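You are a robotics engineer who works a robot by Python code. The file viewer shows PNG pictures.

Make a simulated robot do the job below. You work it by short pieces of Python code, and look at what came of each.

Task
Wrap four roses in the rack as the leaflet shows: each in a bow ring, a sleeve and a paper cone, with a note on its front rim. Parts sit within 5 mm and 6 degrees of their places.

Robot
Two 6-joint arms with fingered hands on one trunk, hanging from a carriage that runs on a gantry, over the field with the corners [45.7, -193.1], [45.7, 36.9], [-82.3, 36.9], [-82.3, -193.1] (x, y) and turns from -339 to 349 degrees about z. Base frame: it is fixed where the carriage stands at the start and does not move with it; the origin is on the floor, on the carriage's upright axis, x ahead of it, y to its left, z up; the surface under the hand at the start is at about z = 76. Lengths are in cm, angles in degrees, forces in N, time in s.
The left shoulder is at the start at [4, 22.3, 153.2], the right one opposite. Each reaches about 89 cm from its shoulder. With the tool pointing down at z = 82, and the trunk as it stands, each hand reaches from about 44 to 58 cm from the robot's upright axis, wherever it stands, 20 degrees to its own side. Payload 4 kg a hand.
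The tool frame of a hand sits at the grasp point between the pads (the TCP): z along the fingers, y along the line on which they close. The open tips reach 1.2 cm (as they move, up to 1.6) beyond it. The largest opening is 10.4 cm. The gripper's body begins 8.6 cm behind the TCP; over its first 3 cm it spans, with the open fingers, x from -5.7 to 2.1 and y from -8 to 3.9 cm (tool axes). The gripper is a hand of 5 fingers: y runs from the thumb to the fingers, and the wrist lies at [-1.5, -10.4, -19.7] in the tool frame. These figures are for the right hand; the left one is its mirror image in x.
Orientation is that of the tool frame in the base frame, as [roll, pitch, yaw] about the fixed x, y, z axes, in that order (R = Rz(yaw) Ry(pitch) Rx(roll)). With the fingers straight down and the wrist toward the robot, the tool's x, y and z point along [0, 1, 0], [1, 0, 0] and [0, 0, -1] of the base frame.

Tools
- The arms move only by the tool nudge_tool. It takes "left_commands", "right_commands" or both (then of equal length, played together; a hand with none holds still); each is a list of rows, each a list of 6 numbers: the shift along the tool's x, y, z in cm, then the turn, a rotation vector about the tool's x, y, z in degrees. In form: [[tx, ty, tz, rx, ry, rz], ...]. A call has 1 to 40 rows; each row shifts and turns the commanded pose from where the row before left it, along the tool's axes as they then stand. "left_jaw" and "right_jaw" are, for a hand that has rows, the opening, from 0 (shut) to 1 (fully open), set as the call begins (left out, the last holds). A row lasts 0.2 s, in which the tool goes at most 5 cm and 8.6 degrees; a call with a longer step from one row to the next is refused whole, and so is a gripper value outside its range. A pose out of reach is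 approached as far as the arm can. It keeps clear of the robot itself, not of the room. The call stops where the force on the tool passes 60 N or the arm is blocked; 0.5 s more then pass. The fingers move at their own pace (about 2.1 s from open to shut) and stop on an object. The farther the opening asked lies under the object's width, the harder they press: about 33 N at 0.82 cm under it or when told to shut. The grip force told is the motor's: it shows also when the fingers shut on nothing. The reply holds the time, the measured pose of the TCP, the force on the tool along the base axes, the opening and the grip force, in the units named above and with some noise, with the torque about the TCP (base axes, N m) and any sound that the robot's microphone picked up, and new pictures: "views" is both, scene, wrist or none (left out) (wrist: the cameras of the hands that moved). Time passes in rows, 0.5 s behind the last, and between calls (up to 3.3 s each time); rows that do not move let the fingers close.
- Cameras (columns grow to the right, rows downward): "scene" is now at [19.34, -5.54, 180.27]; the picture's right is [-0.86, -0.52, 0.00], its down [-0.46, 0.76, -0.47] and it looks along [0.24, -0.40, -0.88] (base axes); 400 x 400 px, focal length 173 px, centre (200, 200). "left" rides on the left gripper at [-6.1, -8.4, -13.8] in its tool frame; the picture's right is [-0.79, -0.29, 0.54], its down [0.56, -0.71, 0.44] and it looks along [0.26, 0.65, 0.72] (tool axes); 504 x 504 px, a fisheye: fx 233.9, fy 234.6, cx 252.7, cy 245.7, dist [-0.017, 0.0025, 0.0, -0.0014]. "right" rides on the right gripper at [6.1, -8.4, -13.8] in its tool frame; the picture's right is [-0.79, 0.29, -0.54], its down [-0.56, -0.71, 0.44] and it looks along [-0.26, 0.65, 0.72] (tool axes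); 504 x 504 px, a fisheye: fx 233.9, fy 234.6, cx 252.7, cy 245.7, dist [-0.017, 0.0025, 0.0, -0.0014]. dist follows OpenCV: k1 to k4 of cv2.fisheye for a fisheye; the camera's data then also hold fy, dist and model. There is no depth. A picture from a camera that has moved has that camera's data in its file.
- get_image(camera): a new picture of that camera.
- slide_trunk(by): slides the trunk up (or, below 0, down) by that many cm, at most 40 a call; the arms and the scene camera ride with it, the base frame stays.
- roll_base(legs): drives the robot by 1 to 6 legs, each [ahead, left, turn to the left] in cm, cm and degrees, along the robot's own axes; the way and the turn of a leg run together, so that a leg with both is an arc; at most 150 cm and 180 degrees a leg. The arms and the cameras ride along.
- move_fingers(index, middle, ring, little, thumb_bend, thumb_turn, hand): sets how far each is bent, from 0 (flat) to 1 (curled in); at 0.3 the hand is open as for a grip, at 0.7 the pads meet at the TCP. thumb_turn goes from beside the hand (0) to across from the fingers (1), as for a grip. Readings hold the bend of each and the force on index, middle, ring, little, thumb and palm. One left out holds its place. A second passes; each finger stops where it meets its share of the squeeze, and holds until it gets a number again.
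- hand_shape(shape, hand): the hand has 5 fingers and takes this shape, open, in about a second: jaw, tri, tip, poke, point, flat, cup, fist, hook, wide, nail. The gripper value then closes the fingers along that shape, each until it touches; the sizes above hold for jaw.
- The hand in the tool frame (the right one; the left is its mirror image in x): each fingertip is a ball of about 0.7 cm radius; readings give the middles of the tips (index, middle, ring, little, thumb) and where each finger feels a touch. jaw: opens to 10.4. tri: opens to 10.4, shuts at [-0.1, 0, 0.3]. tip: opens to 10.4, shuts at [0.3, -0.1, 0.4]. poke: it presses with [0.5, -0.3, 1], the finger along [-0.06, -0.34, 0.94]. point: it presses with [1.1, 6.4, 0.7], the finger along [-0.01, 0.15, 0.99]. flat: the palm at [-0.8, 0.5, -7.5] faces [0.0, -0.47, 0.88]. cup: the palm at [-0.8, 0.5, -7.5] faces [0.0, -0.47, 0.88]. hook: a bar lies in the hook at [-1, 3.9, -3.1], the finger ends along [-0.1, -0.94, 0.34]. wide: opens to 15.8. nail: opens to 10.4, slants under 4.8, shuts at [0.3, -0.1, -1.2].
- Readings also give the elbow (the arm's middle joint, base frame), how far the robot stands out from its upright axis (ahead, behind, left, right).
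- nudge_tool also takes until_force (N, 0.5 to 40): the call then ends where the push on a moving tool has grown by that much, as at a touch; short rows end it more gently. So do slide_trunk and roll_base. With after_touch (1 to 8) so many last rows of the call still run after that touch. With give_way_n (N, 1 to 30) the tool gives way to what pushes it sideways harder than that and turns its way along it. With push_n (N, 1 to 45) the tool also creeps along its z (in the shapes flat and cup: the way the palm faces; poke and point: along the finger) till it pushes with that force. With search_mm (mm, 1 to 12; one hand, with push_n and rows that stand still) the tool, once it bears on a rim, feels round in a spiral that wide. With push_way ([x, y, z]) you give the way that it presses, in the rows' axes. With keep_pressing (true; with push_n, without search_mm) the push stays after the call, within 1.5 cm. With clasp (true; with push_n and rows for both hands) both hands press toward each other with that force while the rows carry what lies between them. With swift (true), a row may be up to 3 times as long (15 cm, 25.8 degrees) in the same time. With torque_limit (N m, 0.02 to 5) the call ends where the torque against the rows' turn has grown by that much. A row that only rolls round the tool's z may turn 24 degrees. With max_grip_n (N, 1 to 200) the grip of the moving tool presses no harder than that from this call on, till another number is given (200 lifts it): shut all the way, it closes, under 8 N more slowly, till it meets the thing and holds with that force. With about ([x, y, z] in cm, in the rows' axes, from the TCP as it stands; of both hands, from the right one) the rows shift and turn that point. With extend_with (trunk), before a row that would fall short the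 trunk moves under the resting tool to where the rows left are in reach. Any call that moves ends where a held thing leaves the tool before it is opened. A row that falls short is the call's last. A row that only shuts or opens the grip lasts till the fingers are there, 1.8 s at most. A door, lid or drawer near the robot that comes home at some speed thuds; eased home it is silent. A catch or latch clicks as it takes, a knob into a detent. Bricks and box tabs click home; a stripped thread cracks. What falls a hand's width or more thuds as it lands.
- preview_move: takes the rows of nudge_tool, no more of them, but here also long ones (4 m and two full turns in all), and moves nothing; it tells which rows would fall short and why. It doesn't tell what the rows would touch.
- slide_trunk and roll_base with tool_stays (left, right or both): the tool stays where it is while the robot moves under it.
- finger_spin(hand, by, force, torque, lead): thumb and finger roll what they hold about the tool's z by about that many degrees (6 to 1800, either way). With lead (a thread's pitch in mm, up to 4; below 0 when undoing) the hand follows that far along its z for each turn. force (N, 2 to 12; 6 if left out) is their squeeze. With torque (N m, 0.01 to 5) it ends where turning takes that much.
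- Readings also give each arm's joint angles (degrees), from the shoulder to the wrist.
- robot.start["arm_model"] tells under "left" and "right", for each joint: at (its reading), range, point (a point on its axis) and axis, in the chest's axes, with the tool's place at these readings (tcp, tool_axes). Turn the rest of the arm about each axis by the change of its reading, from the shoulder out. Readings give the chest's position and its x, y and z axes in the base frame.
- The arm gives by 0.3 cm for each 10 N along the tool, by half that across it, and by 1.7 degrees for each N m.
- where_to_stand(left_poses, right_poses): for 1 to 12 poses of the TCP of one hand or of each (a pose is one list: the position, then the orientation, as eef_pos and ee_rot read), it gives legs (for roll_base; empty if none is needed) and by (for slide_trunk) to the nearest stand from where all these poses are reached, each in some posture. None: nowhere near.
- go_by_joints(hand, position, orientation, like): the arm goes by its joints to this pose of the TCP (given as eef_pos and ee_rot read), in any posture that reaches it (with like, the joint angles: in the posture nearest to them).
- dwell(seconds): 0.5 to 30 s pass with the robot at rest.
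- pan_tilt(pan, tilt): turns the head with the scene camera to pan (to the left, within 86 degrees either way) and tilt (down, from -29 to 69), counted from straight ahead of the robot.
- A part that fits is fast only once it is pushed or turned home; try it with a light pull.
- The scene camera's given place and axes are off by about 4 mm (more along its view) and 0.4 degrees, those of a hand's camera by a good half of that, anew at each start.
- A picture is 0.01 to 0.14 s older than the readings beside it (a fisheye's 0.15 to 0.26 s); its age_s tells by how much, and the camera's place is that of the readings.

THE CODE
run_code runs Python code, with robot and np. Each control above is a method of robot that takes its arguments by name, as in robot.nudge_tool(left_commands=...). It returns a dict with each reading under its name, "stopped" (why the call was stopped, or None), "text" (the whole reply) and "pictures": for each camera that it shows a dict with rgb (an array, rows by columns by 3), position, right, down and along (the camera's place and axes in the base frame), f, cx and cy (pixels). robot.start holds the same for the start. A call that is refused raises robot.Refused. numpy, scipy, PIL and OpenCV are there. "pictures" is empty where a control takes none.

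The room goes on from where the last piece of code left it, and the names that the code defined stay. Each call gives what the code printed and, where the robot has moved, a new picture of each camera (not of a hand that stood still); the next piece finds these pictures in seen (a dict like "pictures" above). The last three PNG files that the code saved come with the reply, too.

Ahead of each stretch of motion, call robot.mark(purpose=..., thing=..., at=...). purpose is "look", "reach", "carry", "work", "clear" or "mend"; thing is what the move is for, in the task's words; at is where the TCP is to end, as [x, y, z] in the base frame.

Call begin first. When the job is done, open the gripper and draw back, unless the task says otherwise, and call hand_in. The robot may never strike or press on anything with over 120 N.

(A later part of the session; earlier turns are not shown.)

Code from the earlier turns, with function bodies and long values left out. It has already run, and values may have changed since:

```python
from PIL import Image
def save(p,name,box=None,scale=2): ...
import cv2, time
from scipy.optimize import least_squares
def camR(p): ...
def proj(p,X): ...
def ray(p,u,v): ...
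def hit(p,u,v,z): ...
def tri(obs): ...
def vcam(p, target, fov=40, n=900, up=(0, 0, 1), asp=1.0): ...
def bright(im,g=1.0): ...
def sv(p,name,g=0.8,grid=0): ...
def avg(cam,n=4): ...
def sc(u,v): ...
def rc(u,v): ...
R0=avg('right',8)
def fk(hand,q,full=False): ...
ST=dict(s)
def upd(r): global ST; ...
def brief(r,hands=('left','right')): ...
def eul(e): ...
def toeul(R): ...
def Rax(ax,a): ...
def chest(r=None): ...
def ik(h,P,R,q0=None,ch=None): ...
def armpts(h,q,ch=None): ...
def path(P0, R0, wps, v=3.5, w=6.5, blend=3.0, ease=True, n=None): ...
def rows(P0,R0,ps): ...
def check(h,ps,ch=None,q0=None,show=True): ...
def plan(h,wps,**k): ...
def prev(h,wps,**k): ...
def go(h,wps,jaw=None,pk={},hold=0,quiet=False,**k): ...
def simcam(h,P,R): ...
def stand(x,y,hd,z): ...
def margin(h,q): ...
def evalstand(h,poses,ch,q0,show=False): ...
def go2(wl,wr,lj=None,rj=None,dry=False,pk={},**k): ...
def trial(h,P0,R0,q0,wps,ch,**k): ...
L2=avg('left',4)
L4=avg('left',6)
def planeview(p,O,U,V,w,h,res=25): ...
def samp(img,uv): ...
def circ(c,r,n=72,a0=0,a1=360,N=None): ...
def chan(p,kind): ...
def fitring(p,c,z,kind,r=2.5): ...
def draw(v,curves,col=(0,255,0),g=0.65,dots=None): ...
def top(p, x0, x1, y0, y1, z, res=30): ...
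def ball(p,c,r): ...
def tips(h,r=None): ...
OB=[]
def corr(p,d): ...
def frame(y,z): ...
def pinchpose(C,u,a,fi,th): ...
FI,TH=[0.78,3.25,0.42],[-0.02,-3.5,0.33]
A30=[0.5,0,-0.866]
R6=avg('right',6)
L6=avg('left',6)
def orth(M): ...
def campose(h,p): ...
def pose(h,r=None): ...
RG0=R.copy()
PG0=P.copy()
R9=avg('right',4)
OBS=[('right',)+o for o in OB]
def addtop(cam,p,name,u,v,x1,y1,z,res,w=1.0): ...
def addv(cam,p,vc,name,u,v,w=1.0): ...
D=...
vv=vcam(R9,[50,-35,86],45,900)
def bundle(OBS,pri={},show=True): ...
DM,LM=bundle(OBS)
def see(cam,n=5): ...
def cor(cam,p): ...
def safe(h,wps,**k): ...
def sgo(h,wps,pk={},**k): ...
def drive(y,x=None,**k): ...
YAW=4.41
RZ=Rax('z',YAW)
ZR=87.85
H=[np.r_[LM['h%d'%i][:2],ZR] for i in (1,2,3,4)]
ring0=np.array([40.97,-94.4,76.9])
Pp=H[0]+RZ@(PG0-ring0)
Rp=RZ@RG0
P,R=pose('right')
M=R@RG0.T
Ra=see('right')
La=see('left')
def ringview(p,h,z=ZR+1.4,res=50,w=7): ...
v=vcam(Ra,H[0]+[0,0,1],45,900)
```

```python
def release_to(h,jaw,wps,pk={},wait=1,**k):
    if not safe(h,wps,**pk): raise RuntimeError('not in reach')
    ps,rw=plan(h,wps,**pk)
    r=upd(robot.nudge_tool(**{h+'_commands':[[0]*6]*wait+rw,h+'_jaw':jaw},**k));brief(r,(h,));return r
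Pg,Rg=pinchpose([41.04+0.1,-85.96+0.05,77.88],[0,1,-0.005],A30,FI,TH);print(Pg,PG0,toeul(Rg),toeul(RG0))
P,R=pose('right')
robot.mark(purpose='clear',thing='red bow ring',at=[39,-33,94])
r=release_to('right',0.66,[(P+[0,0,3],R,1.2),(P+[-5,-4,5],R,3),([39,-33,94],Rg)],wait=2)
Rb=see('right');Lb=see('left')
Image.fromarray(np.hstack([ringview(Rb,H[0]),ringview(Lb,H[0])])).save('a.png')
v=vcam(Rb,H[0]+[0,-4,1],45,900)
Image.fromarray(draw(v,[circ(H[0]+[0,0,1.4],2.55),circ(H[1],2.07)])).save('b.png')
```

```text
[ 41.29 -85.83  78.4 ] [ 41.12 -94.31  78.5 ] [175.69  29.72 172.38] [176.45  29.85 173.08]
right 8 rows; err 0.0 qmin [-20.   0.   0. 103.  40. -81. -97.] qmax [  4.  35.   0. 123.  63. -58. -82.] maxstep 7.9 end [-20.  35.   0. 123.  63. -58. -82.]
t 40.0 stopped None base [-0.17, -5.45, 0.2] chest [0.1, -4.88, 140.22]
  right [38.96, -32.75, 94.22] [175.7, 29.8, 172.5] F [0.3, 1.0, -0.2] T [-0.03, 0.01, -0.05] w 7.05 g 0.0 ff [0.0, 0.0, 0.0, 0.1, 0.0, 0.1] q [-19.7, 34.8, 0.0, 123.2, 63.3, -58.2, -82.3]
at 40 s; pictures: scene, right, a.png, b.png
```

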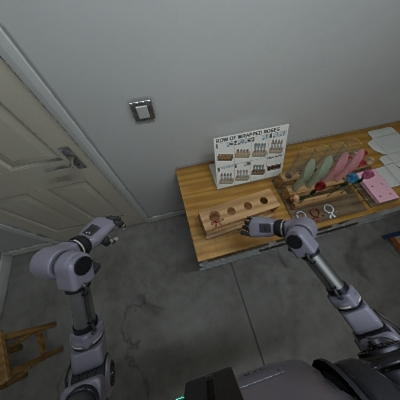

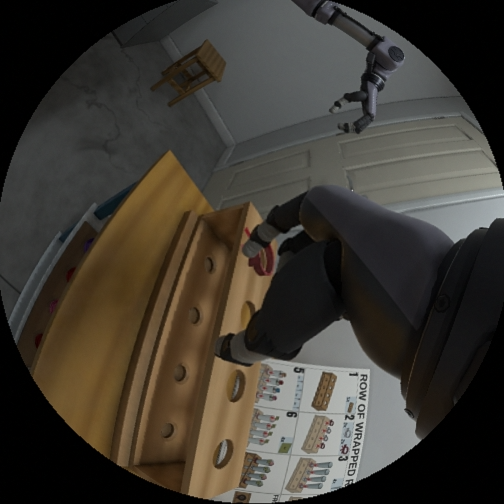

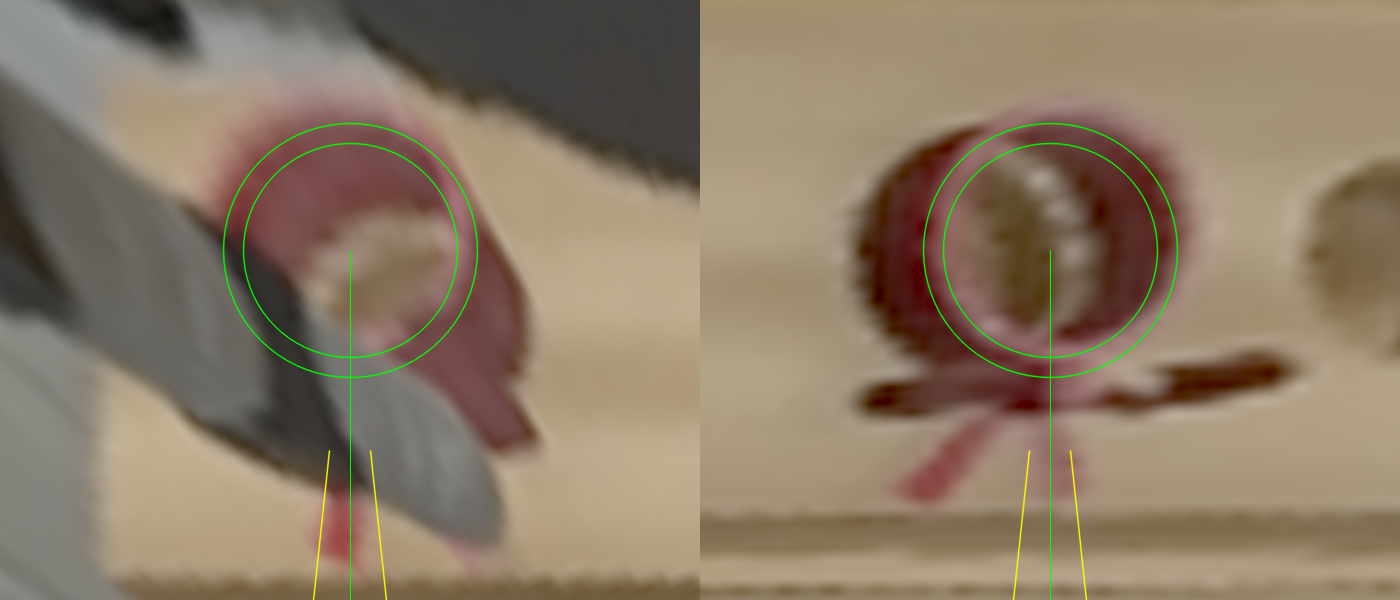

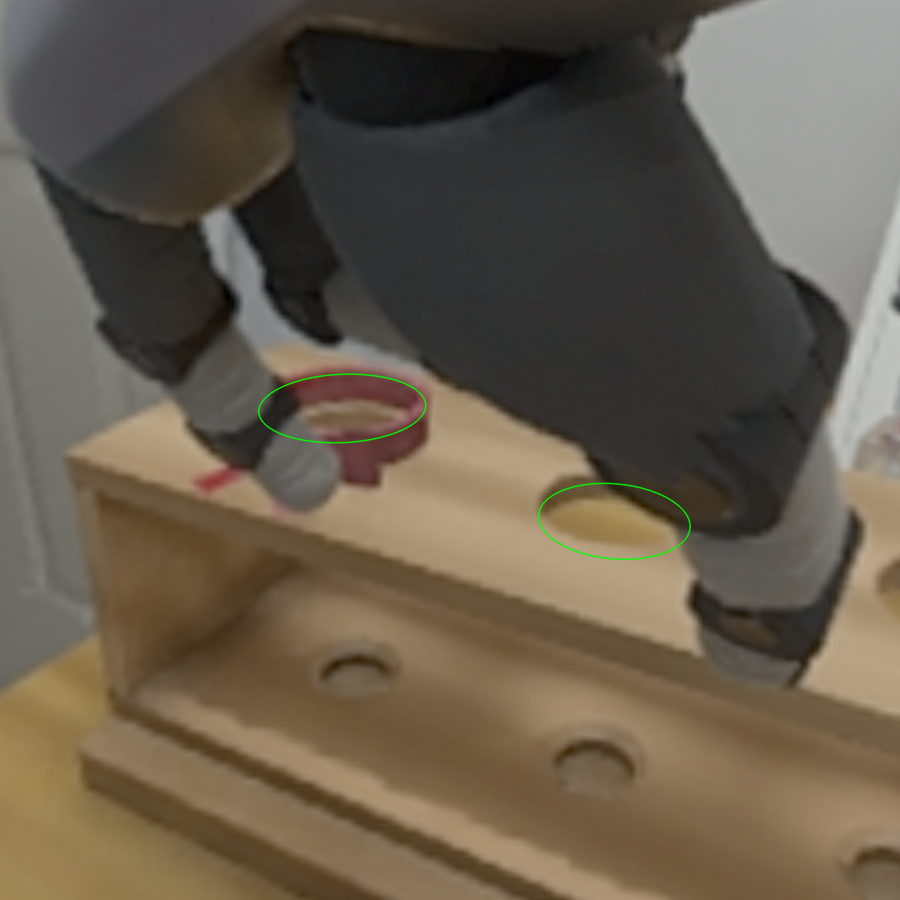

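```python
robot.mark(purpose='reach',thing='white bow ring',at=Pg.round(1).tolist())
r=drive(-58)
Lc=see('left');Rc=see('right')
print(pose('right')[0])
x=fitring(Rc,(41.04,-85.96),78.3,'w',2.4);print(x)
x=fitring(Rc,(41.1,-77.5),78.3,'r',2.4);print(x)
x=fitring(Rc,(41.28,-69),78.3,'w',2.4);print(x)
r=sgo('right',[(Pg+[-1.5,0,6],Rg,2),(Pg+[0,0,1.8],Rg)])
Rd=see('right')
x=fitring(Rd,(41.04,-85.96),78.3,'w',2.4);print(x)
Image.fromarray(np.hstack([ringview(Lc,H[0]),ringview(Lc,H[1],z=ZR)])).save('a.png')
v=vcam(Rd,[41,-86,78],45,900);P,R=pose('right');T=np.array(ST['right_fingertips'])@R.T+P;print(T[[0,4]])
Image.fromarray(draw(v,[circ([41.04,-85.96,78.3],2.6)]+[ball(v,T[i],.7) for i in(0,4)])).save('b.png')
```

```text
drive [-0.28, -57.87, 0.1] None 43.2
[ 38.84 -85.96  94.13]
[ 41.08 -85.58   2.43]
[ 41.2  -77.02   2.45]
[ 41.3  -68.61   2.42]
right 6 rows; err 0.0 qmin [ -19.   20.    0.   94.   63.  -59. -108.] qmax [-10.  33.   0. 121.  64. -58. -85.] maxstep 7.3 end [ -10.   20.    0.   94.   64.  -58. -108.]
t 44.8 stopped None base [-0.28, -57.91, 0.1] chest [-0.11, -58.1, 140.23]
  right [41.23, -86.07, 80.17] [175.6, 29.7, 172.5] F [0.1, 0.2, 0.7] T [0.0, 0.01, 0.0] w 7.05 g 0.1 ff [0.0, 0.0, 0.1, 0.0, 0.1, 0.0] q [-9.4, 19.6, 0.0, 93.4, 64.4, -57.7, -108.7]
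  off [ 0.04 -0.26 -0.09] [ 0.06 -0.11  0.02]
[ 40.97 -86.     2.39]
[[ 41.12 -82.05  79.59]
 [ 41.   -90.34  79.54]]
at 45 s; pictures: scene, right, left, a.png, b.png
```

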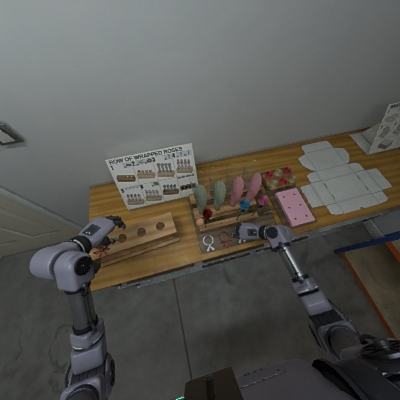

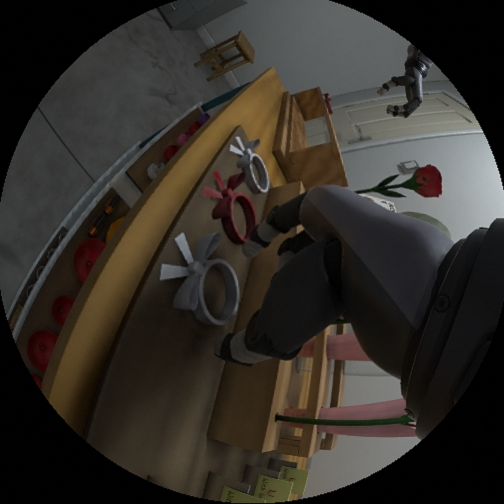

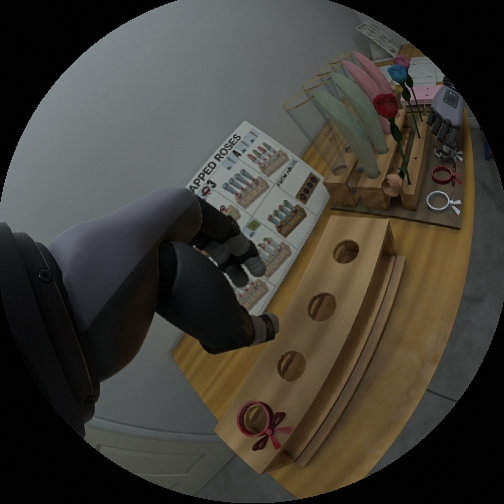

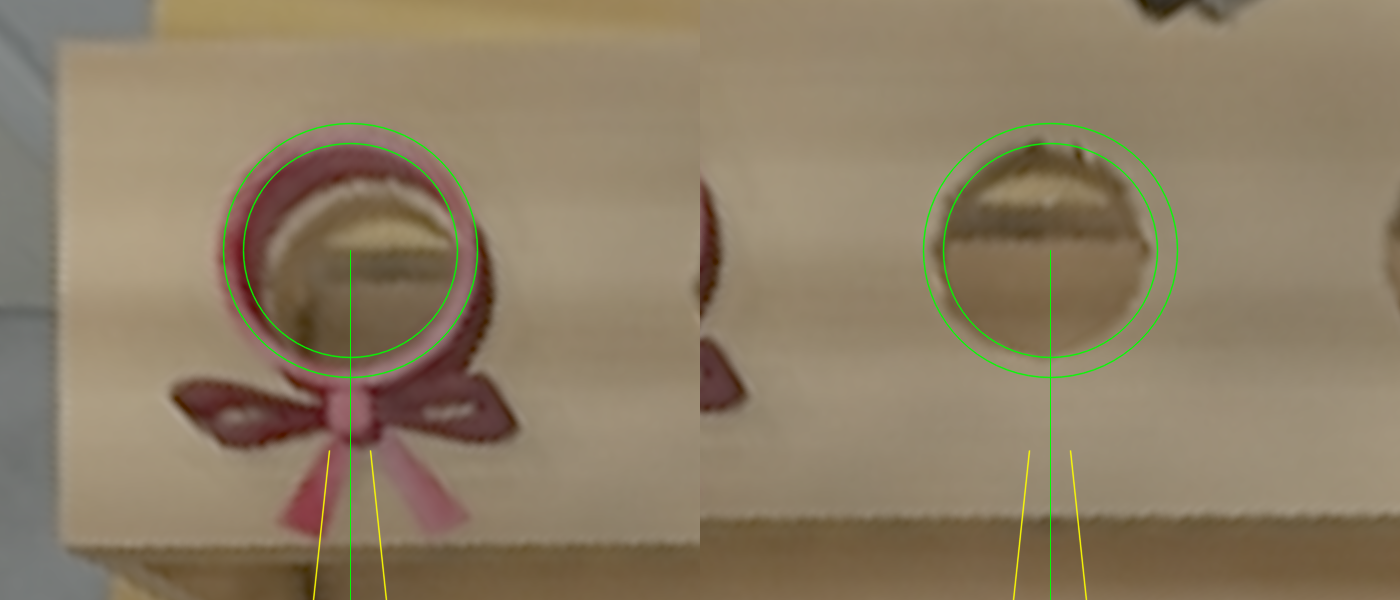

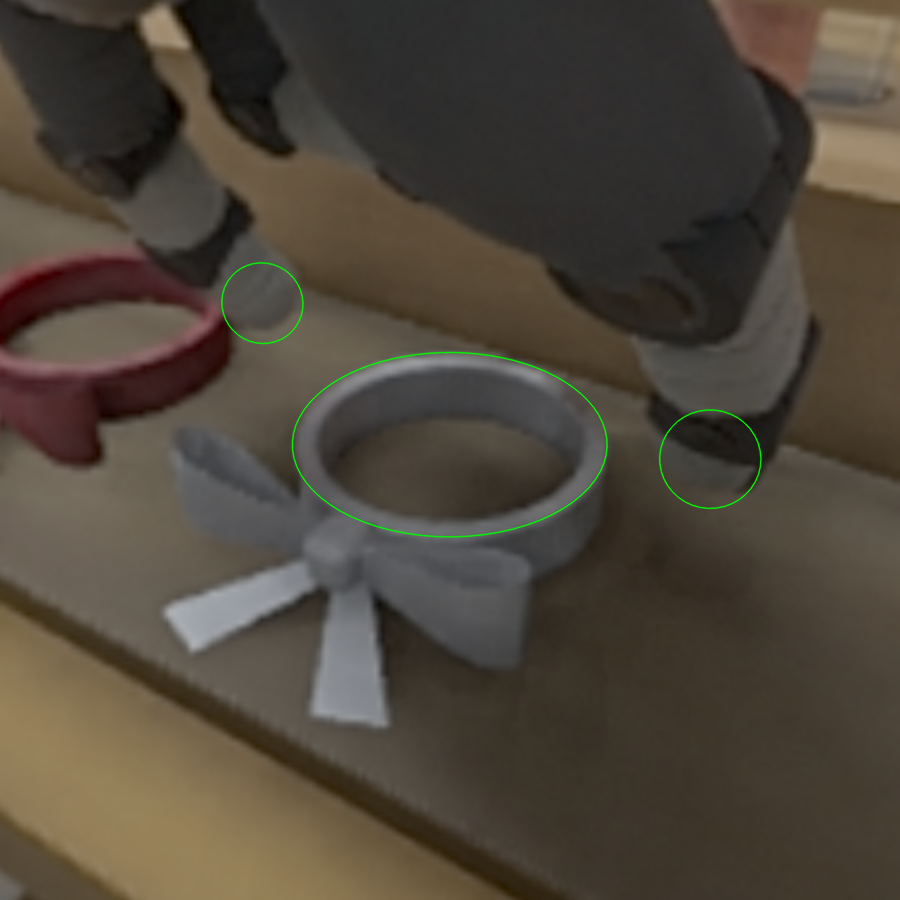

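```python
def ringgrasp(c): return pinchpose([c[0]+0.08,c[1]+0.03,77.95],[0,1,-0.006],A30,FI,TH)
def grip(h,force,n=1,jaw=0.0,**k):
    r=upd(robot.nudge_tool(**{h+'_commands':[[0]*6]*n,h+'_jaw':jaw},max_grip_n=force,**k));brief(r,(h,));return r
ring0=np.array([41.04,-85.97,76.9])
Pg,Rg=ringgrasp(ring0)
r=go('right',[(Pg,Rg)],pk=dict(v=0.8))
r=grip('right',6,n=6)
print(r['right_fingertips'])
PG0,RG0=pose('right')
Re=see('right')
v=vcam(Re,[41,-86,78],45,900)
Image.fromarray(draw(v,[circ([41.04,-85.96,78.3],2.6)])).save('b.png')
```

```text
t 46.0 stopped None base [-0.28, -57.91, 0.1] chest [-0.11, -58.1, 140.23]
  right [41.17, -85.8, 78.41] [175.7, 29.8, 172.4] F [-0.1, 1.5, 0.5] T [0.02, -0.01, -0.01] w 7.05 g 0.0 ff [0.0, 0.1, 0.0, 0.0, 0.0, 0.1] q [-8.4, 18.3, 0.0, 90.0, 64.6, -56.9, -111.6]
  off [0.01 0.1  0.04] [ 0.06 -0.06 -0.  ]
t 48.6 stopped None base [-0.28, -57.91, 0.1] chest [-0.11, -58.1, 140.23]
  right [41.18, -85.8, 78.43] [175.7, 29.8, 172.4] F [0.1, 0.6, -0.5] T [0.0, 0.01, 0.0] w 4.6 g 6.1 ff [5.8, 0.0, 0.0, 0.0, 5.7, 0.1] q [-8.4, 18.3, 0.0, 90.0, 64.6, -56.9, -111.5]
   left_mean force [0.11, -0.07, 0.06]
   right_mean force [-0.03, 0.01, 0.3]
   right_touch [[0.65, 2.16, 0.4], None, None, None, [0.07, -2.81, 0.29]]
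[[0.75, 2.61, 0.43], [-0.97, -0.33, -5.75], [-2.67, -0.5, -6.53], [-4.38, -0.8, -6.9], [-0.12, -3.4, 0.31]]
at 49 s; pictures: scene, right, b.png
```

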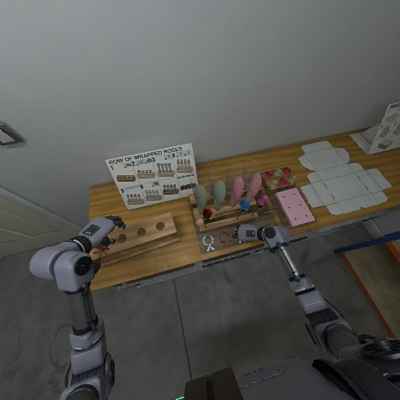

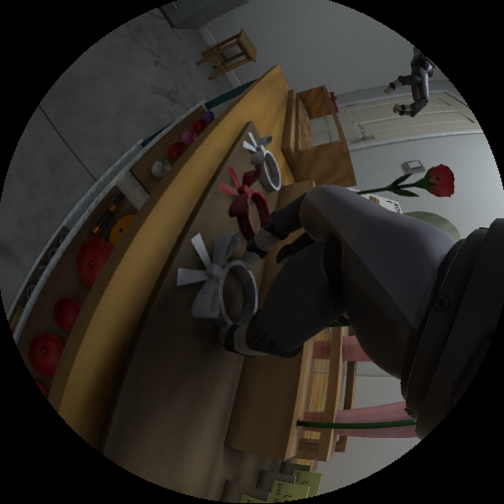

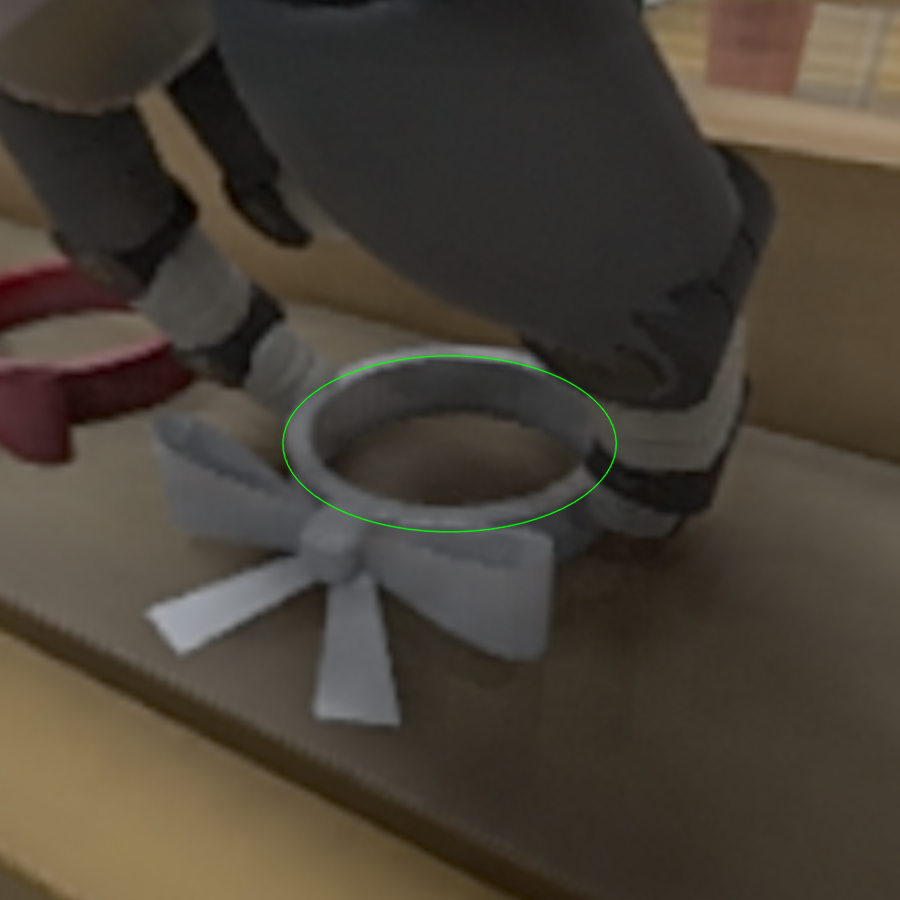

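```python
def mid(r=None):
    f=np.array((r or ST)['right_fingertips']);return (f[0]+f[4])/2
def ring_carry(i,name):
    global Pp,Rp,Ra,La
    m0=mid();off=PG0+RG0@m0-ring0
    robot.mark(purpose='carry',thing=name,at=(H[i]+[0.1,0.1,1.6]).round(1).tolist())
    P,R=pose('right');by=ST['robot x, y, heading'][1]
    sgo('right',[(P+[0,0,2.5],R,1.0),([38.5,P[1]*0.7+0.3*(by-18),87],R,5),([39.5,by-18,94],R)])
    print('mid',m0,mid(),'off',off)
    drive(H[i][1]+16.5)
    Rz=Rax('z',YAW+0.5);Rp=Rz@RG0;Pp=H[i]+[0,0,0.05]+Rz@off-Rp@mid()
    sgo('right',[(Pp+[-2.5,0,4],Rp,2.5),(Pp+[0,0,1.7],Rp)])
    Ra=see('right');La=see('left');P,R=pose('right');M=R@RG0.T
    v=vcam(Ra,P+[0,0,-1],50,900)
    Image.fromarray(draw(v,[(circ(ring0+[0,0,1.4],2.55)-PG0)@M.T+P,circ(H[i],2.07)])).save('a.png')
    print(Pp)
ring_carry(1,'white bow ring')
```

```text
right 8 rows; err 0.0 qmin [ -17.    4.    0.   93.   41.  -78. -109.] qmax [ -9.  20.   0. 125.  64. -58. -88.] maxstep 7.8 end [-14.   4.   0. 125.  41. -78. -88.]
t 50.8 stopped None base [-0.28, -57.92, 0.1] chest [-0.11, -58.11, 140.23]
  right [39.37, -75.99, 94.1] [175.7, 29.8, 172.4] F [0.0, 0.4, -0.1] T [-0.02, 0.0, 0.02] w 4.58 g 6.0 ff [5.8, 0.0, 0.0, 0.0, 5.7, 0.0] q [-14.2, 3.9, 0.0, 125.6, 40.8, -77.8, -88.3]
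   right_touch [[0.62, 2.14, 0.4], None, None, None, [0.06, -2.74, 0.44]]
  off [-0.08 -0.02 -0.  ] [-0.08  0.14 -0.03]
mid [ 0.32 -0.4   0.37] [ 0.38 -0.4   0.34] off [ 0.11 -0.14  1.13]
drive [0.12, -13.07, -0.1] None 53.8
right 6 rows; err 0.0 qmin [-12.   2.   0. 101.  41. -81. -97.] qmax [  5.   4.   0. 124.  43. -78. -89.] maxstep 6.1 end [  5.   2.   0. 101.  43. -78. -97.]
t 55.5 stopped None base [0.12, -13.02, -0.1] chest [0.05, -13.07, 140.27]
  right [50.56, -29.48, 91.2] [175.6, 29.8, 177.4] F [-0.1, 0.5, 0.5] T [0.02, -0.01, -0.01] w 4.58 g 6.0 ff [5.7, 0.0, 0.1, 0.0, 5.8, 0.1] q [5.5, 1.5, 0.0, 101.2, 42.5, -78.2, -96.8]
   right_touch [[0.76, 2.18, 0.34], None, None, None, [0.0, -2.75, 0.33]]
  off [ 0.08  0.1  -0.03] [ 0.03 -0.18  0.04]
[ 50.6  -29.61  89.54]
at 55 s; pictures: scene, right, left, a.png
```

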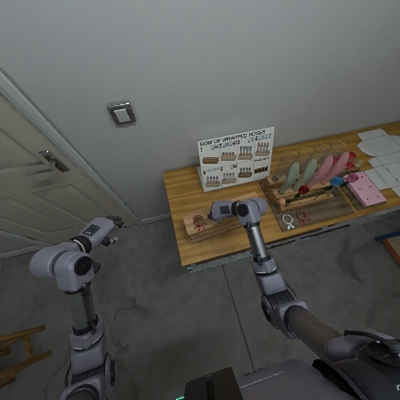

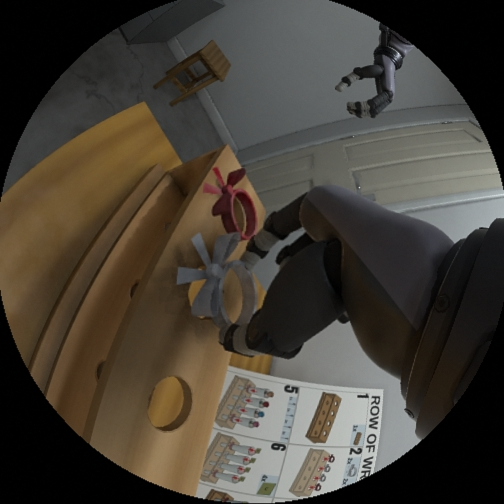

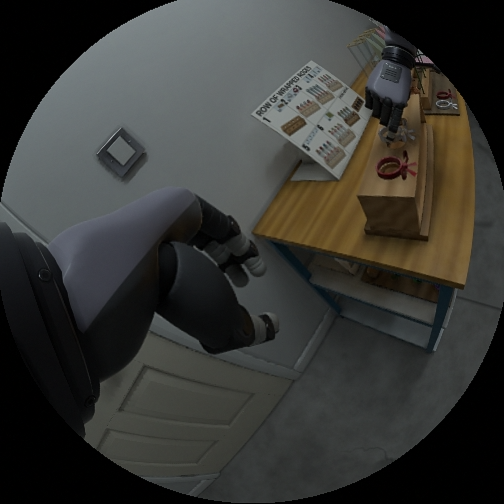

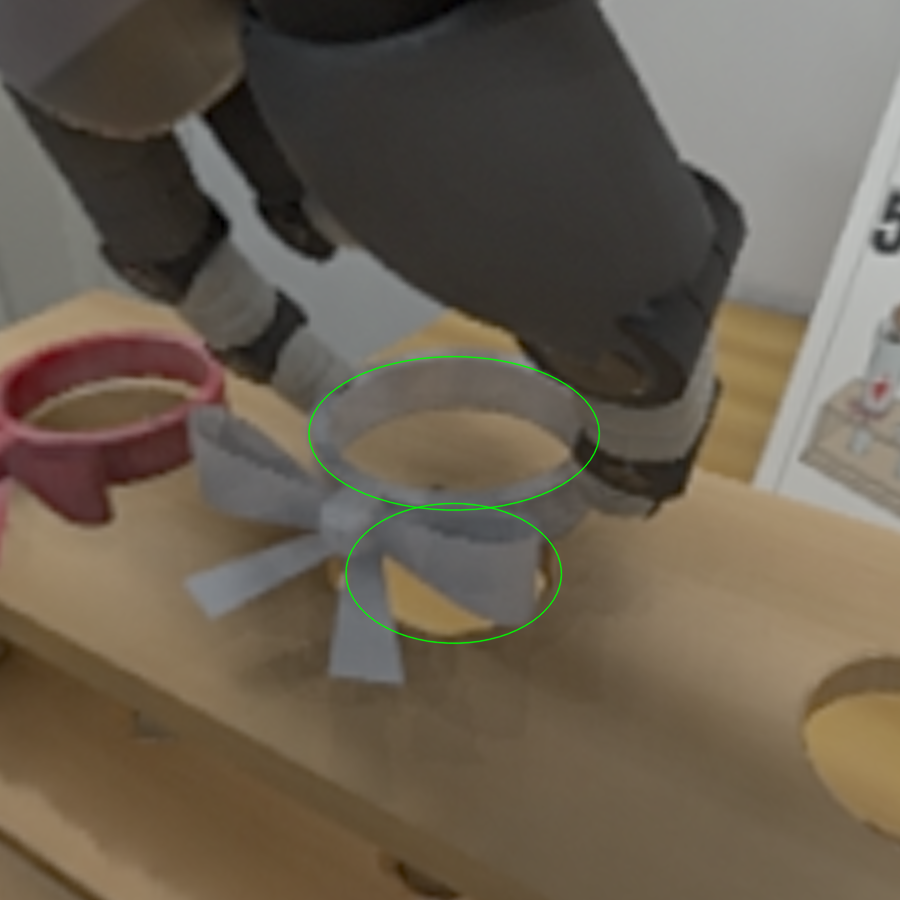

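```python
def ring_down(i,d=(0,0)):
    global Ra,La
    r=go('right',[(Pp+[d[0],d[1],-0.35],Rp)],pk=dict(v=0.5),until_force=2.0)
    Ra=see('right');La=see('left')
    v=vcam(Ra,H[i]+[0,0,1],45,900)
    Image.fromarray(draw(v,[circ(H[i]+[0,0,1.4],2.55),circ(H[i],2.07)])).save('b.png')
ring_down(1,(-0.08,0.1))
```

```text
t 57.3 stopped stopped in row 6 (right hand): the force on the tool changed by as much as was asked; the commanded pose now lies on the row's line, as far along as the tool got base [0.12, -13.02, -0.1] chest [0.06, -13.07, 140.27]
  right [50.45, -29.52, 89.56] [175.6, 29.5, 177.3] F [0.5, 0.4, 0.8] T [0.03, -0.01, -0.01] w 4.63 g 6.5 ff [6.2, 0.0, 0.0, 0.0, 6.0, 0.0] q [5.4, 1.7, 0.0, 98.3, 43.1, -76.4, -98.4]
   right_touch [[0.69, 2.16, 0.49], None, None, None, [0.0, -2.81, 0.34]]
  off [-0.03  0.    0.36] [ 0.14  0.24 -0.04]
at 57 s; pictures: scene, right, b.png
```

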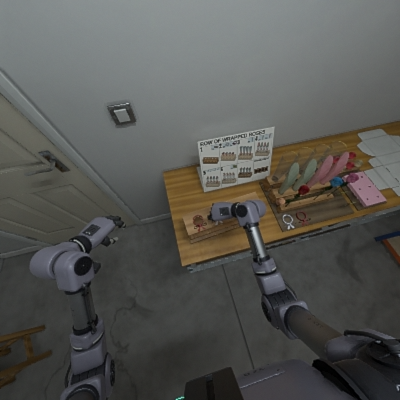

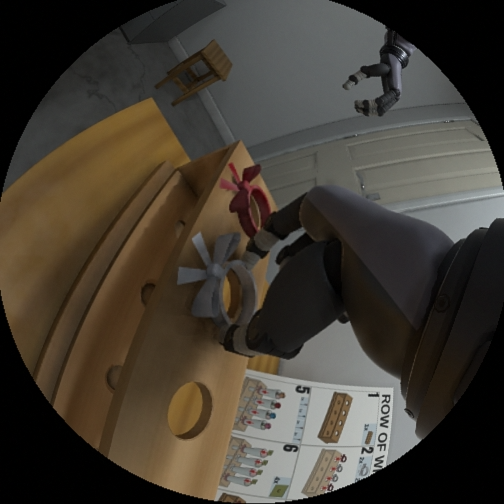

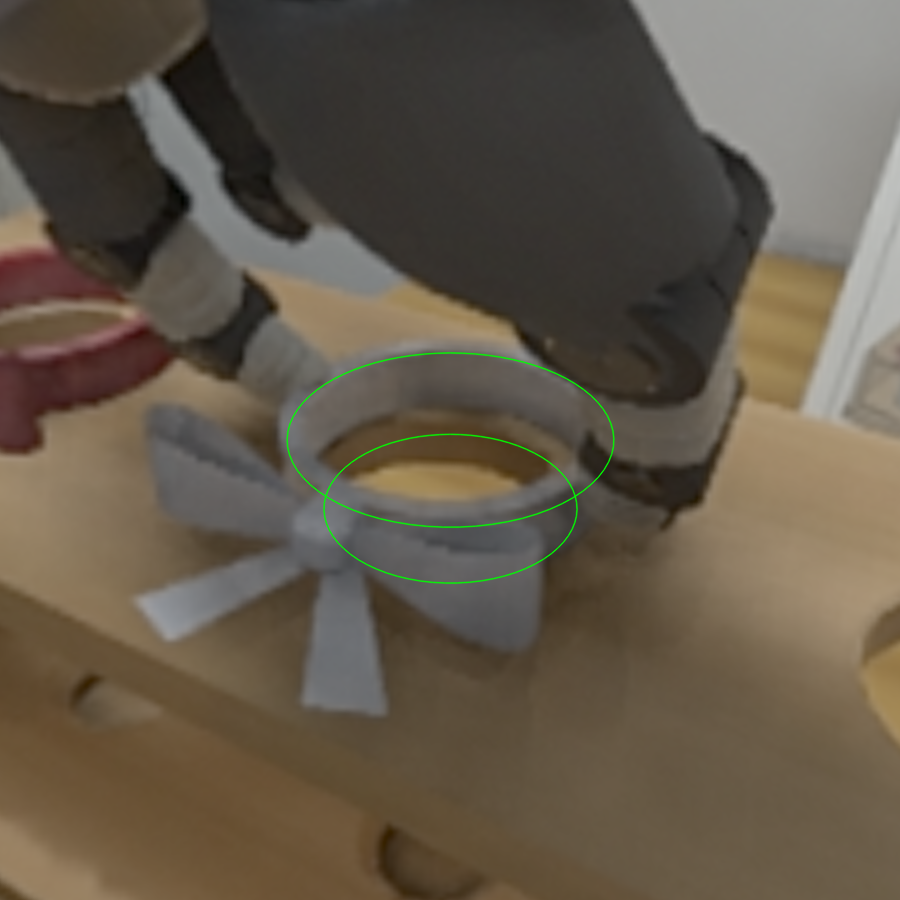

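```python
ring0=np.array([41.28,-69.03,76.9]);Pg,Rg=ringgrasp(ring0)
evalstand('right',[(Pg+[-2,8,16],Rg),(Pg+[-1,0,6],Rg),(Pg,Rg),(H[2]+[0,0,1.6],Rp)],stand(0,-25.5,0,140.2),ST['right_joint angles'],True)
P,R=pose('right')
robot.mark(purpose='clear',thing='white bow ring',at=[39,-46,94])
r=release_to('right',0.66,[(P+[0,0,3],R,1.2),(P+[-5,-5,5],R,3),([39,-46,94],Rg)],wait=2)
robot.mark(purpose='reach',thing='white bow ring',at=Pg.round(1).tolist())
r=drive(-25.5)
r=sgo('right',[([38.5,-67,88],Rg,5),(Pg+[-0.5,0,4.5],Rg,1.5),(Pg+[0,0,1.8],Rg)])
Rd=see('right');Lc=see('left')
x=fitring(Rd,ring0[:2],78.3,'w',2.4);print(x)
Image.fromarray(np.hstack([ringview(Lc,H[0]),ringview(Lc,H[1])])).save('a.png')
v=vcam(Rd,ring0+[0,0,1],45,900);P,R=pose('right');T=np.array(ST['right_fingertips'])@R.T+P;print(T[[0,4]])
Image.fromarray(draw(v,[circ(ring0+[0,0,1.4],2.6)]+[ball(v,T[i],.7) for i in(0,4)])).save('b.png')
```

```text
[ 39.5 -60.9  94.5] [-22.  53.   0. 116.  83. -45. -89.] 0.0 elbow [ -1. -75. 120.]
[ 40.5 -68.9  84.5] [ -10.   44.    0.   85.   94.  -56. -118.] 0.0 elbow [  3. -72. 115.]
[ 41.5 -68.9  78.5] [  -0.   36.    0.   68.   91.  -61. -130.] 0.0 elbow [  7. -68. 112.]
[ 51.  -38.8  89.4] [  6.  -4.   0.  97.  38. -76. -99.] 0.0 elbow [ 11. -46. 106.]
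right 9 rows; err 0.0 qmin [-22.   2.   0. 101.  43. -80. -97.] qmax [  5.  47.   0. 119.  75. -49. -85.] maxstep 8.5 end [-22.  47.   0. 119.  75. -49. -86.]
t 61.0 stopped None base [0.12, -13.02, -0.1] chest [0.06, -13.07, 140.27]
  right [39.04, -46.05, 94.14] [176.1, 29.6, 172.8] F [0.8, 0.9, -0.6] T [-0.01, -0.02, 0.01] w 6.79 g 0.0 ff [0.0, 0.0, 0.0, 0.0, 0.0, 0.0] q [-21.5, 47.3, 0.0, 118.7, 75.3, -49.7, -85.8]
drive [0.07, -25.7, 0.1] None 62.5
right 8 rows; err 0.0 qmin [ -22.   37.    0.   73.   78.  -60. -126.] qmax [ -3.  51.   0. 117.  94. -47. -88.] maxstep 9.2 end [  -3.   37.    0.   73.   91.  -60. -126.]
t 64.5 stopped None base [0.07, -25.75, 0.1] chest [0.08, -25.75, 140.29]
  right [41.61, -68.86, 80.23] [175.6, 29.7, 172.5] F [0.4, -0.4, -0.4] T [0.02, 0.01, 0.02] w 6.79 g 0.0 ff [0.0, 0.0, 0.1, 0.0, 0.0, 0.1] q [-2.4, 37.3, 0.0, 73.0, 90.9, -60.0, -126.1]
  off [0.1  0.02 0.04] [ 0.21 -0.07 -0.02]
[ 41.25 -68.96   2.42]
[[ 41.48 -64.83  79.73]
 [ 41.32 -73.05  79.79]]
at 65 s; pictures: scene, right, left, a.png, b.png
```

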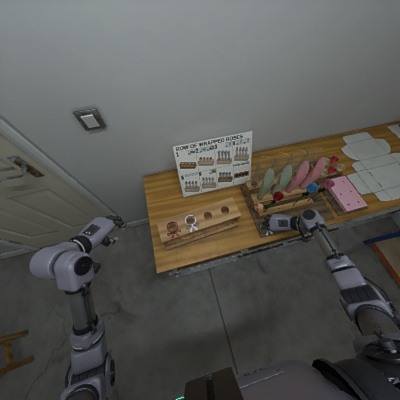

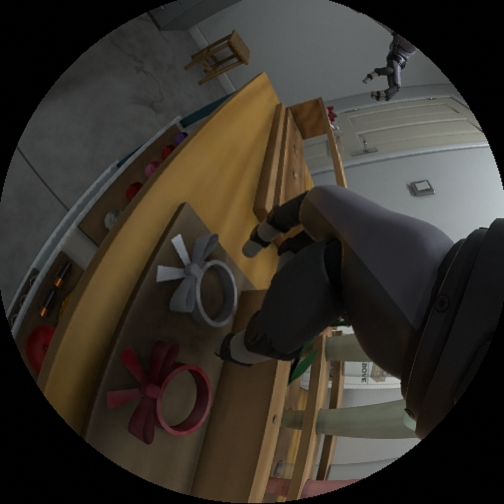

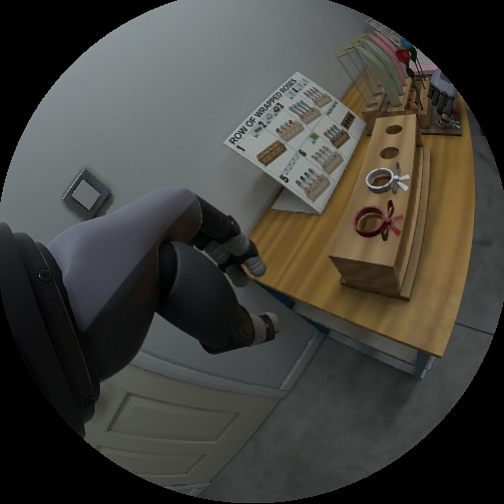

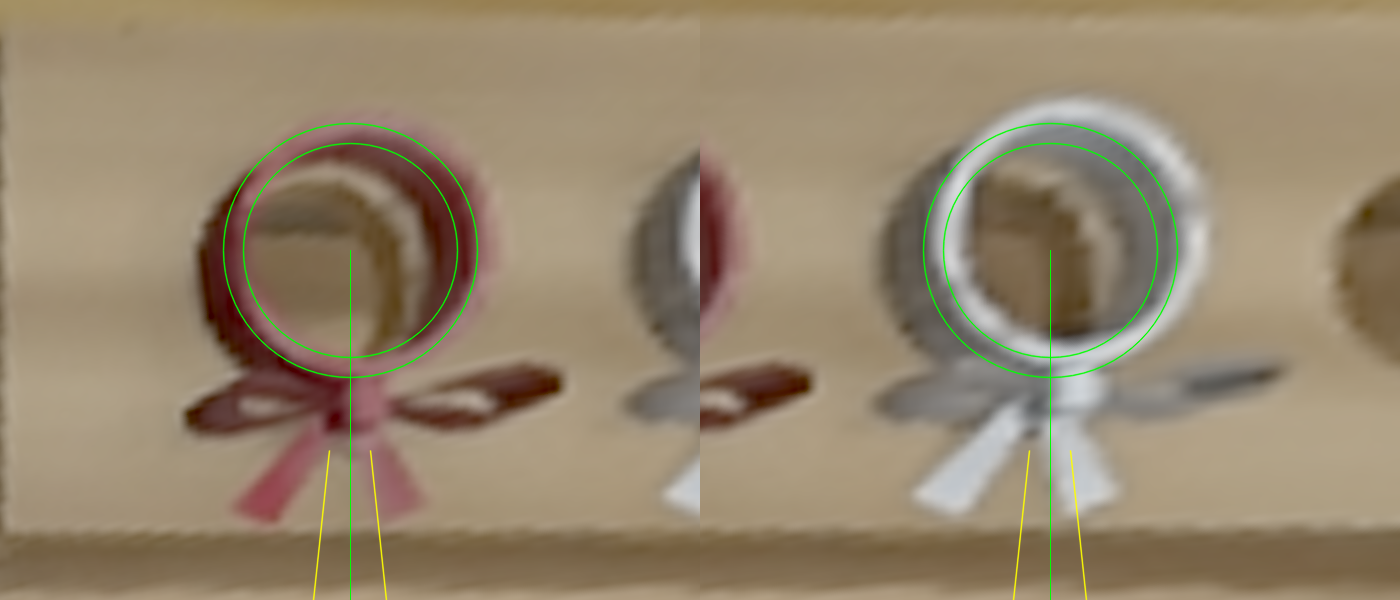

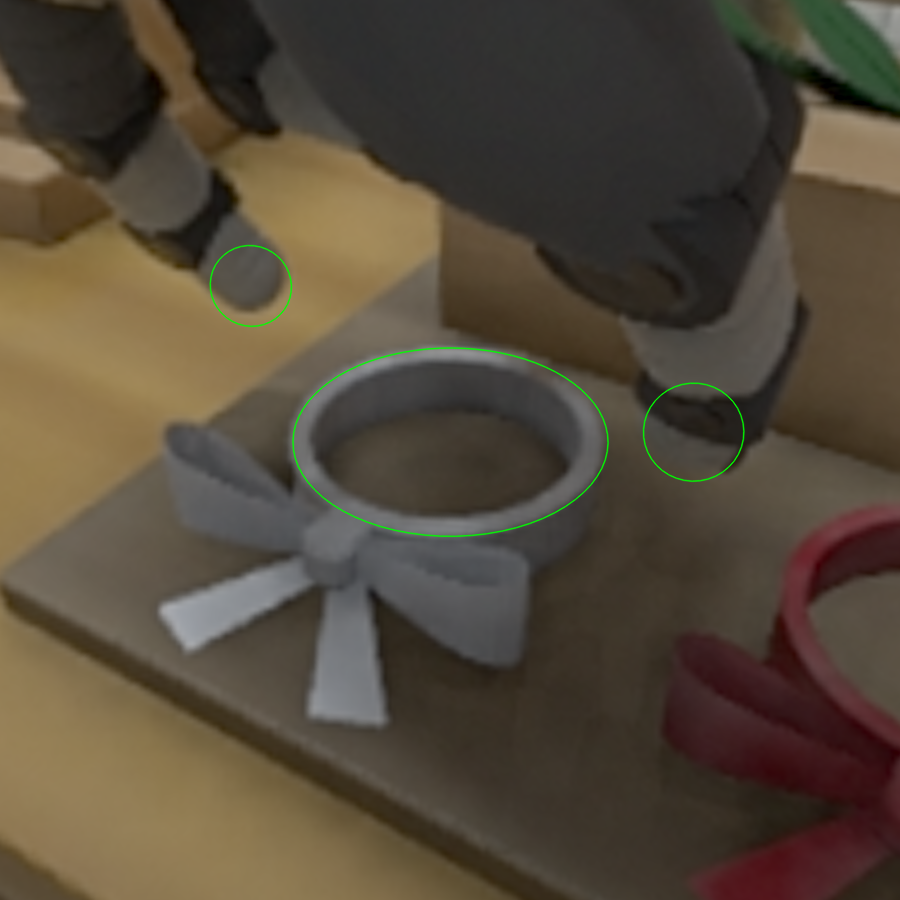

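```python
for cam,p,L in (('right',Rd['raw'],['w1','r1']),):
    for n in L:
        x=fitring(p,LM[n][:2],78.1,n[0],2.45);OBS.append((cam,n,p,proj(p,[x[0],x[1],78.1]),0.8 if n[0]=='w' else 0.5))
PRI={n:(88.0,0.04) for n in('h1','h2','h3','h4','BL','BR','FL','FR')};PRI.update({n:(78.15,0.06) for n in('w1','w2','r1','r2')})
DM2,LM2=bundle(OBS,PRI)
r=go('right',[(Pg,Rg)],pk=dict(v=0.8))
r=grip('right',6,n=6)
print(r['right_fingertips'])
PG0,RG0=pose('right')
```

```text
right [ 0.34  0.06  0.05 -0.05  0.05  0.07] sd [0.04 0.05 0.04 0.06 0.06 0.04]
left [-0.11 -0.06  0.22  0.02  0.09 -0.16] sd [0.05 0.06 0.05 0.1  0.08 0.05]
scene [-0. -0.  0.  0. -0. -0.] sd [0.3 0.3 0.3 0.3 0.3 0.3]
rms 1.1170187784642887
BL [ 54.31 -14.04  88.01] [0.05 0.05 0.04]
BR [ 57.38 -53.87  87.99] [0.04 0.05 0.04]
FL [ 43.82 -14.74  88.  ] [0.05 0.07 0.04]
FR [ 46.66 -54.53  88.05] [0.05 0.05 0.04]
h1 [ 49.57 -20.87  87.98] [0.04 0.04 0.04]
h2 [ 50.26 -29.82  87.97] [0.04 0.04 0.03]
h3 [ 50.96 -38.78  87.97] [0.04 0.04 0.03]
h4 [ 51.64 -47.76  87.96] [0.04 0.04 0.04]
r1 [ 41.24 -77.37  78.18] [0.06 0.05 0.05]
r2 [ 41.11 -94.33  78.19] [0.06 0.05 0.05]
w1 [ 41.3  -68.97  78.19] [0.04 0.04 0.04]
w2 [ 41.09 -85.94  78.21] [0.04 0.04 0.04]
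t 65.7 stopped None base [0.07, -25.75, 0.1] chest [0.08, -25.74, 140.29]
  right [41.54, -68.87, 78.47] [176.1, 29.6, 172.6] F [0.1, -0.3, 0.6] T [-0.03, 0.03, 0.03] w 6.79 g 0.1 ff [0.1, 0.0, 0.0, 0.0, 0.1, 0.0] q [-0.4, 35.3, 0.0, 68.4, 89.8, -60.3, -129.5]
  off [ 0.08  0.12 -0.08] [-0.34  0.14 -0.03]
t 68.0 stopped None base [0.07, -25.75, 0.1] chest [0.08, -25.75, 140.29]
  right [41.53, -68.91, 78.49] [176.2, 29.6, 172.5] F [-0.5, -0.5, 0.3] T [0.02, 0.01, 0.02] w 4.47 g 6.4 ff [6.4, 0.0, 0.0, 0.1, 6.4, 0.0] q [-0.5, 35.3, 0.0, 68.4, 89.7, -60.3, -129.4]
   left_mean force [-0.02, 0.0, 0.0]
   right_mean force [0.02, -0.1, 0.06]
   right_touch [[0.74, 2.18, 0.34], None, None, None, [-0.03, -2.83, 0.28]]
[[0.84, 2.72, 0.35], [-1.0, -0.28, -5.64], [-2.72, -0.59, -6.37], [-4.2, -0.9, -6.9], [-0.16, -3.41, 0.25]]
at 68 s; pictures: scene, right
```

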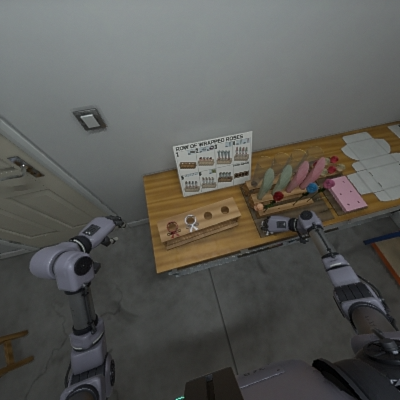

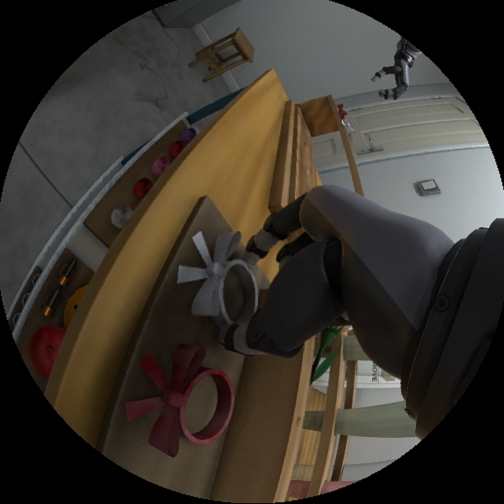

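```python
DM,LM=DM2,LM2;ZR=87.98
H=[np.r_[LM['h%d'%i][:2],ZR] for i in (1,2,3,4)]
def ring_carry2(i,name,extra=(0,0,0)):
    global Pp,Rp,Ra,La
    m0=mid();off=PG0+RG0@m0-ring0;print('off',off)
    Rz=Rax('z',YAW+0.5);Rp=Rz@RG0;Pp=H[i]+Rz@off-Rp@m0+extra
    robot.mark(purpose='carry',thing=name,at=Pp.round(1).tolist())
    P,R=pose('right')
    sgo('right',[(P+[0,0,2.5],R,1.0),([39,P[1]+4,88],R,5),([40.5,Pp[1]-9,94],R,5),(Pp+[-1,-0.5,4],Rp,2),(Pp+[0,0,1.7],Rp)])
    print('mid',m0,mid());Pp=H[i]+Rz@off-Rp@mid()+extra
    Ra=see('right');La=see('left');P,R=pose('right');M=R@RG0.T
    v=vcam(Ra,P+[0,0,-1],50,900)
    Image.fromarray(draw(v,[(circ(ring0+[0,0,1.28],2.6)-PG0)@M.T+P,circ(H[i],2.07)])).save('a.png')
    print(Pp)
ring0=np.r_[LM['w1'][:2],76.88]
ring_carry2(2,'white bow ring')
```

```text
off [ 0.1  -0.18  1.09]
right 15 rows; err 0.0 qmin [ -19.   -5.    0.   73.   36.  -83. -126.] qmax [  7.  45.   0. 122.  90. -51. -85.] maxstep 10.6 end [  7.  -5.   0. 100.  36. -79. -98.]
t 71.5 stopped None base [0.07, -25.75, 0.1] chest [0.08, -25.75, 140.29]
  right [50.97, -38.65, 91.33] [175.6, 30.0, 177.6] F [-0.6, 0.0, 0.0] T [0.01, -0.02, 0.01] w 4.47 g 6.3 ff [6.2, 0.0, 0.1, 0.0, 6.3, 0.0] q [6.4, -4.5, 0.0, 100.3, 36.8, -79.2, -97.7]
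   right_touch [[0.7, 2.17, 0.44], None, None, None, [0.1, -2.82, 0.29]]
  off [-0.19 -0.05  0.05] [ 0.45 -0.23  0.26]
mid [ 0.34 -0.34  0.3 ] [ 0.51 -0.34  0.35]
[ 51.34 -38.65  89.64]
at 72 s; pictures: scene, right, a.png
```

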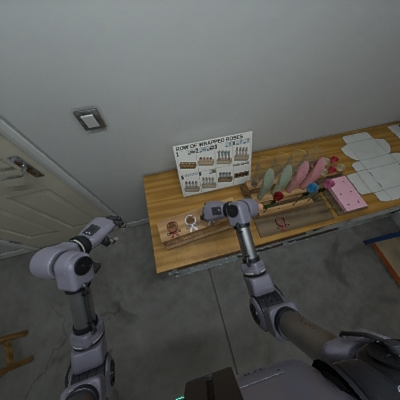

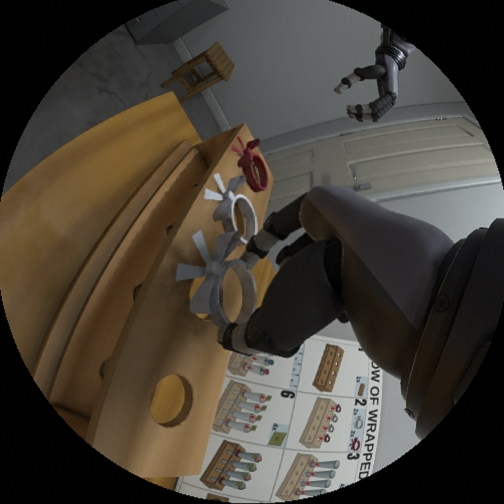

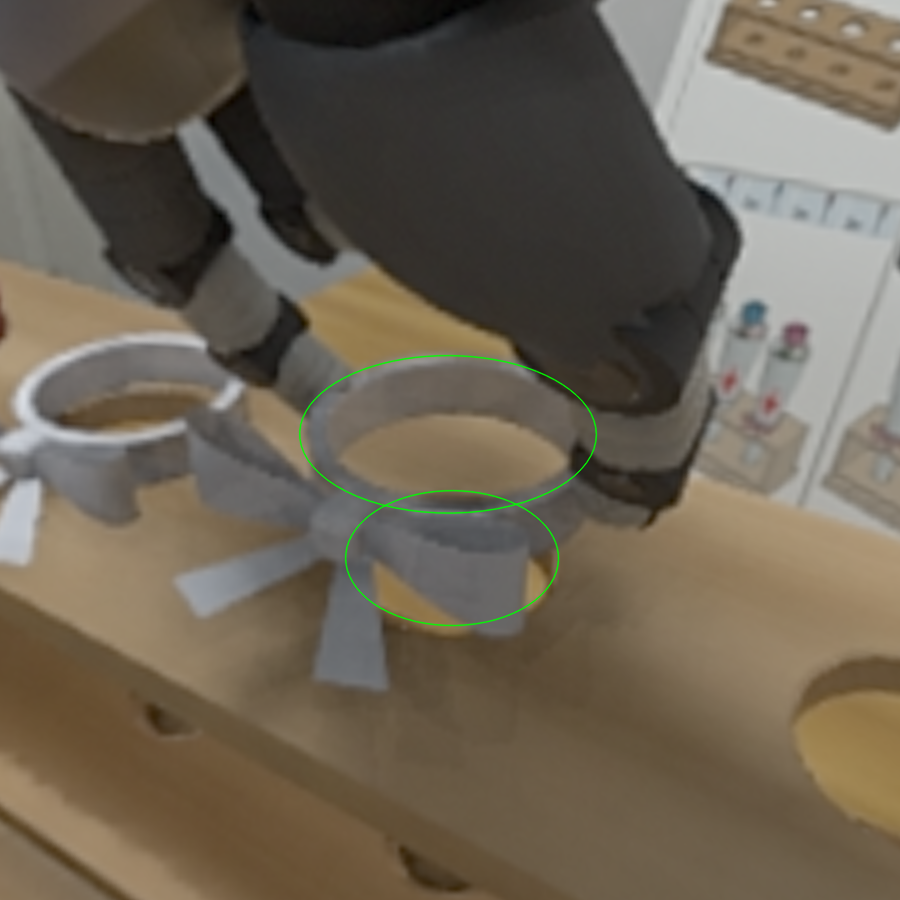

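```python
ring_down(2,(-0.33,0.0))
```

```text
t 73.5 stopped stopped in row 6 (right hand): the force on the tool changed by as much as was asked; the commanded pose now lies on the row's line, as far along as the tool got base [0.07, -25.75, 0.1] chest [0.08, -25.75, 140.29]
  right [50.99, -38.59, 89.47] [176.2, 29.9, 177.3] F [0.1, -0.3, 1.0] T [0.03, 0.01, -0.03] w 4.46 g 6.3 ff [6.9, 0.0, 0.0, 0.0, 6.7, 0.0] q [6.1, -4.7, 0.0, 97.5, 36.3, -76.6, -99.3]
   right_touch [[0.76, 2.21, 0.41], None, None, None, [0.0, -2.87, 0.27]]
  off [-0.06  0.03  0.33] [ 0.08 -0.09 -0.19]
at 74 s; pictures: scene, right, b.png
```

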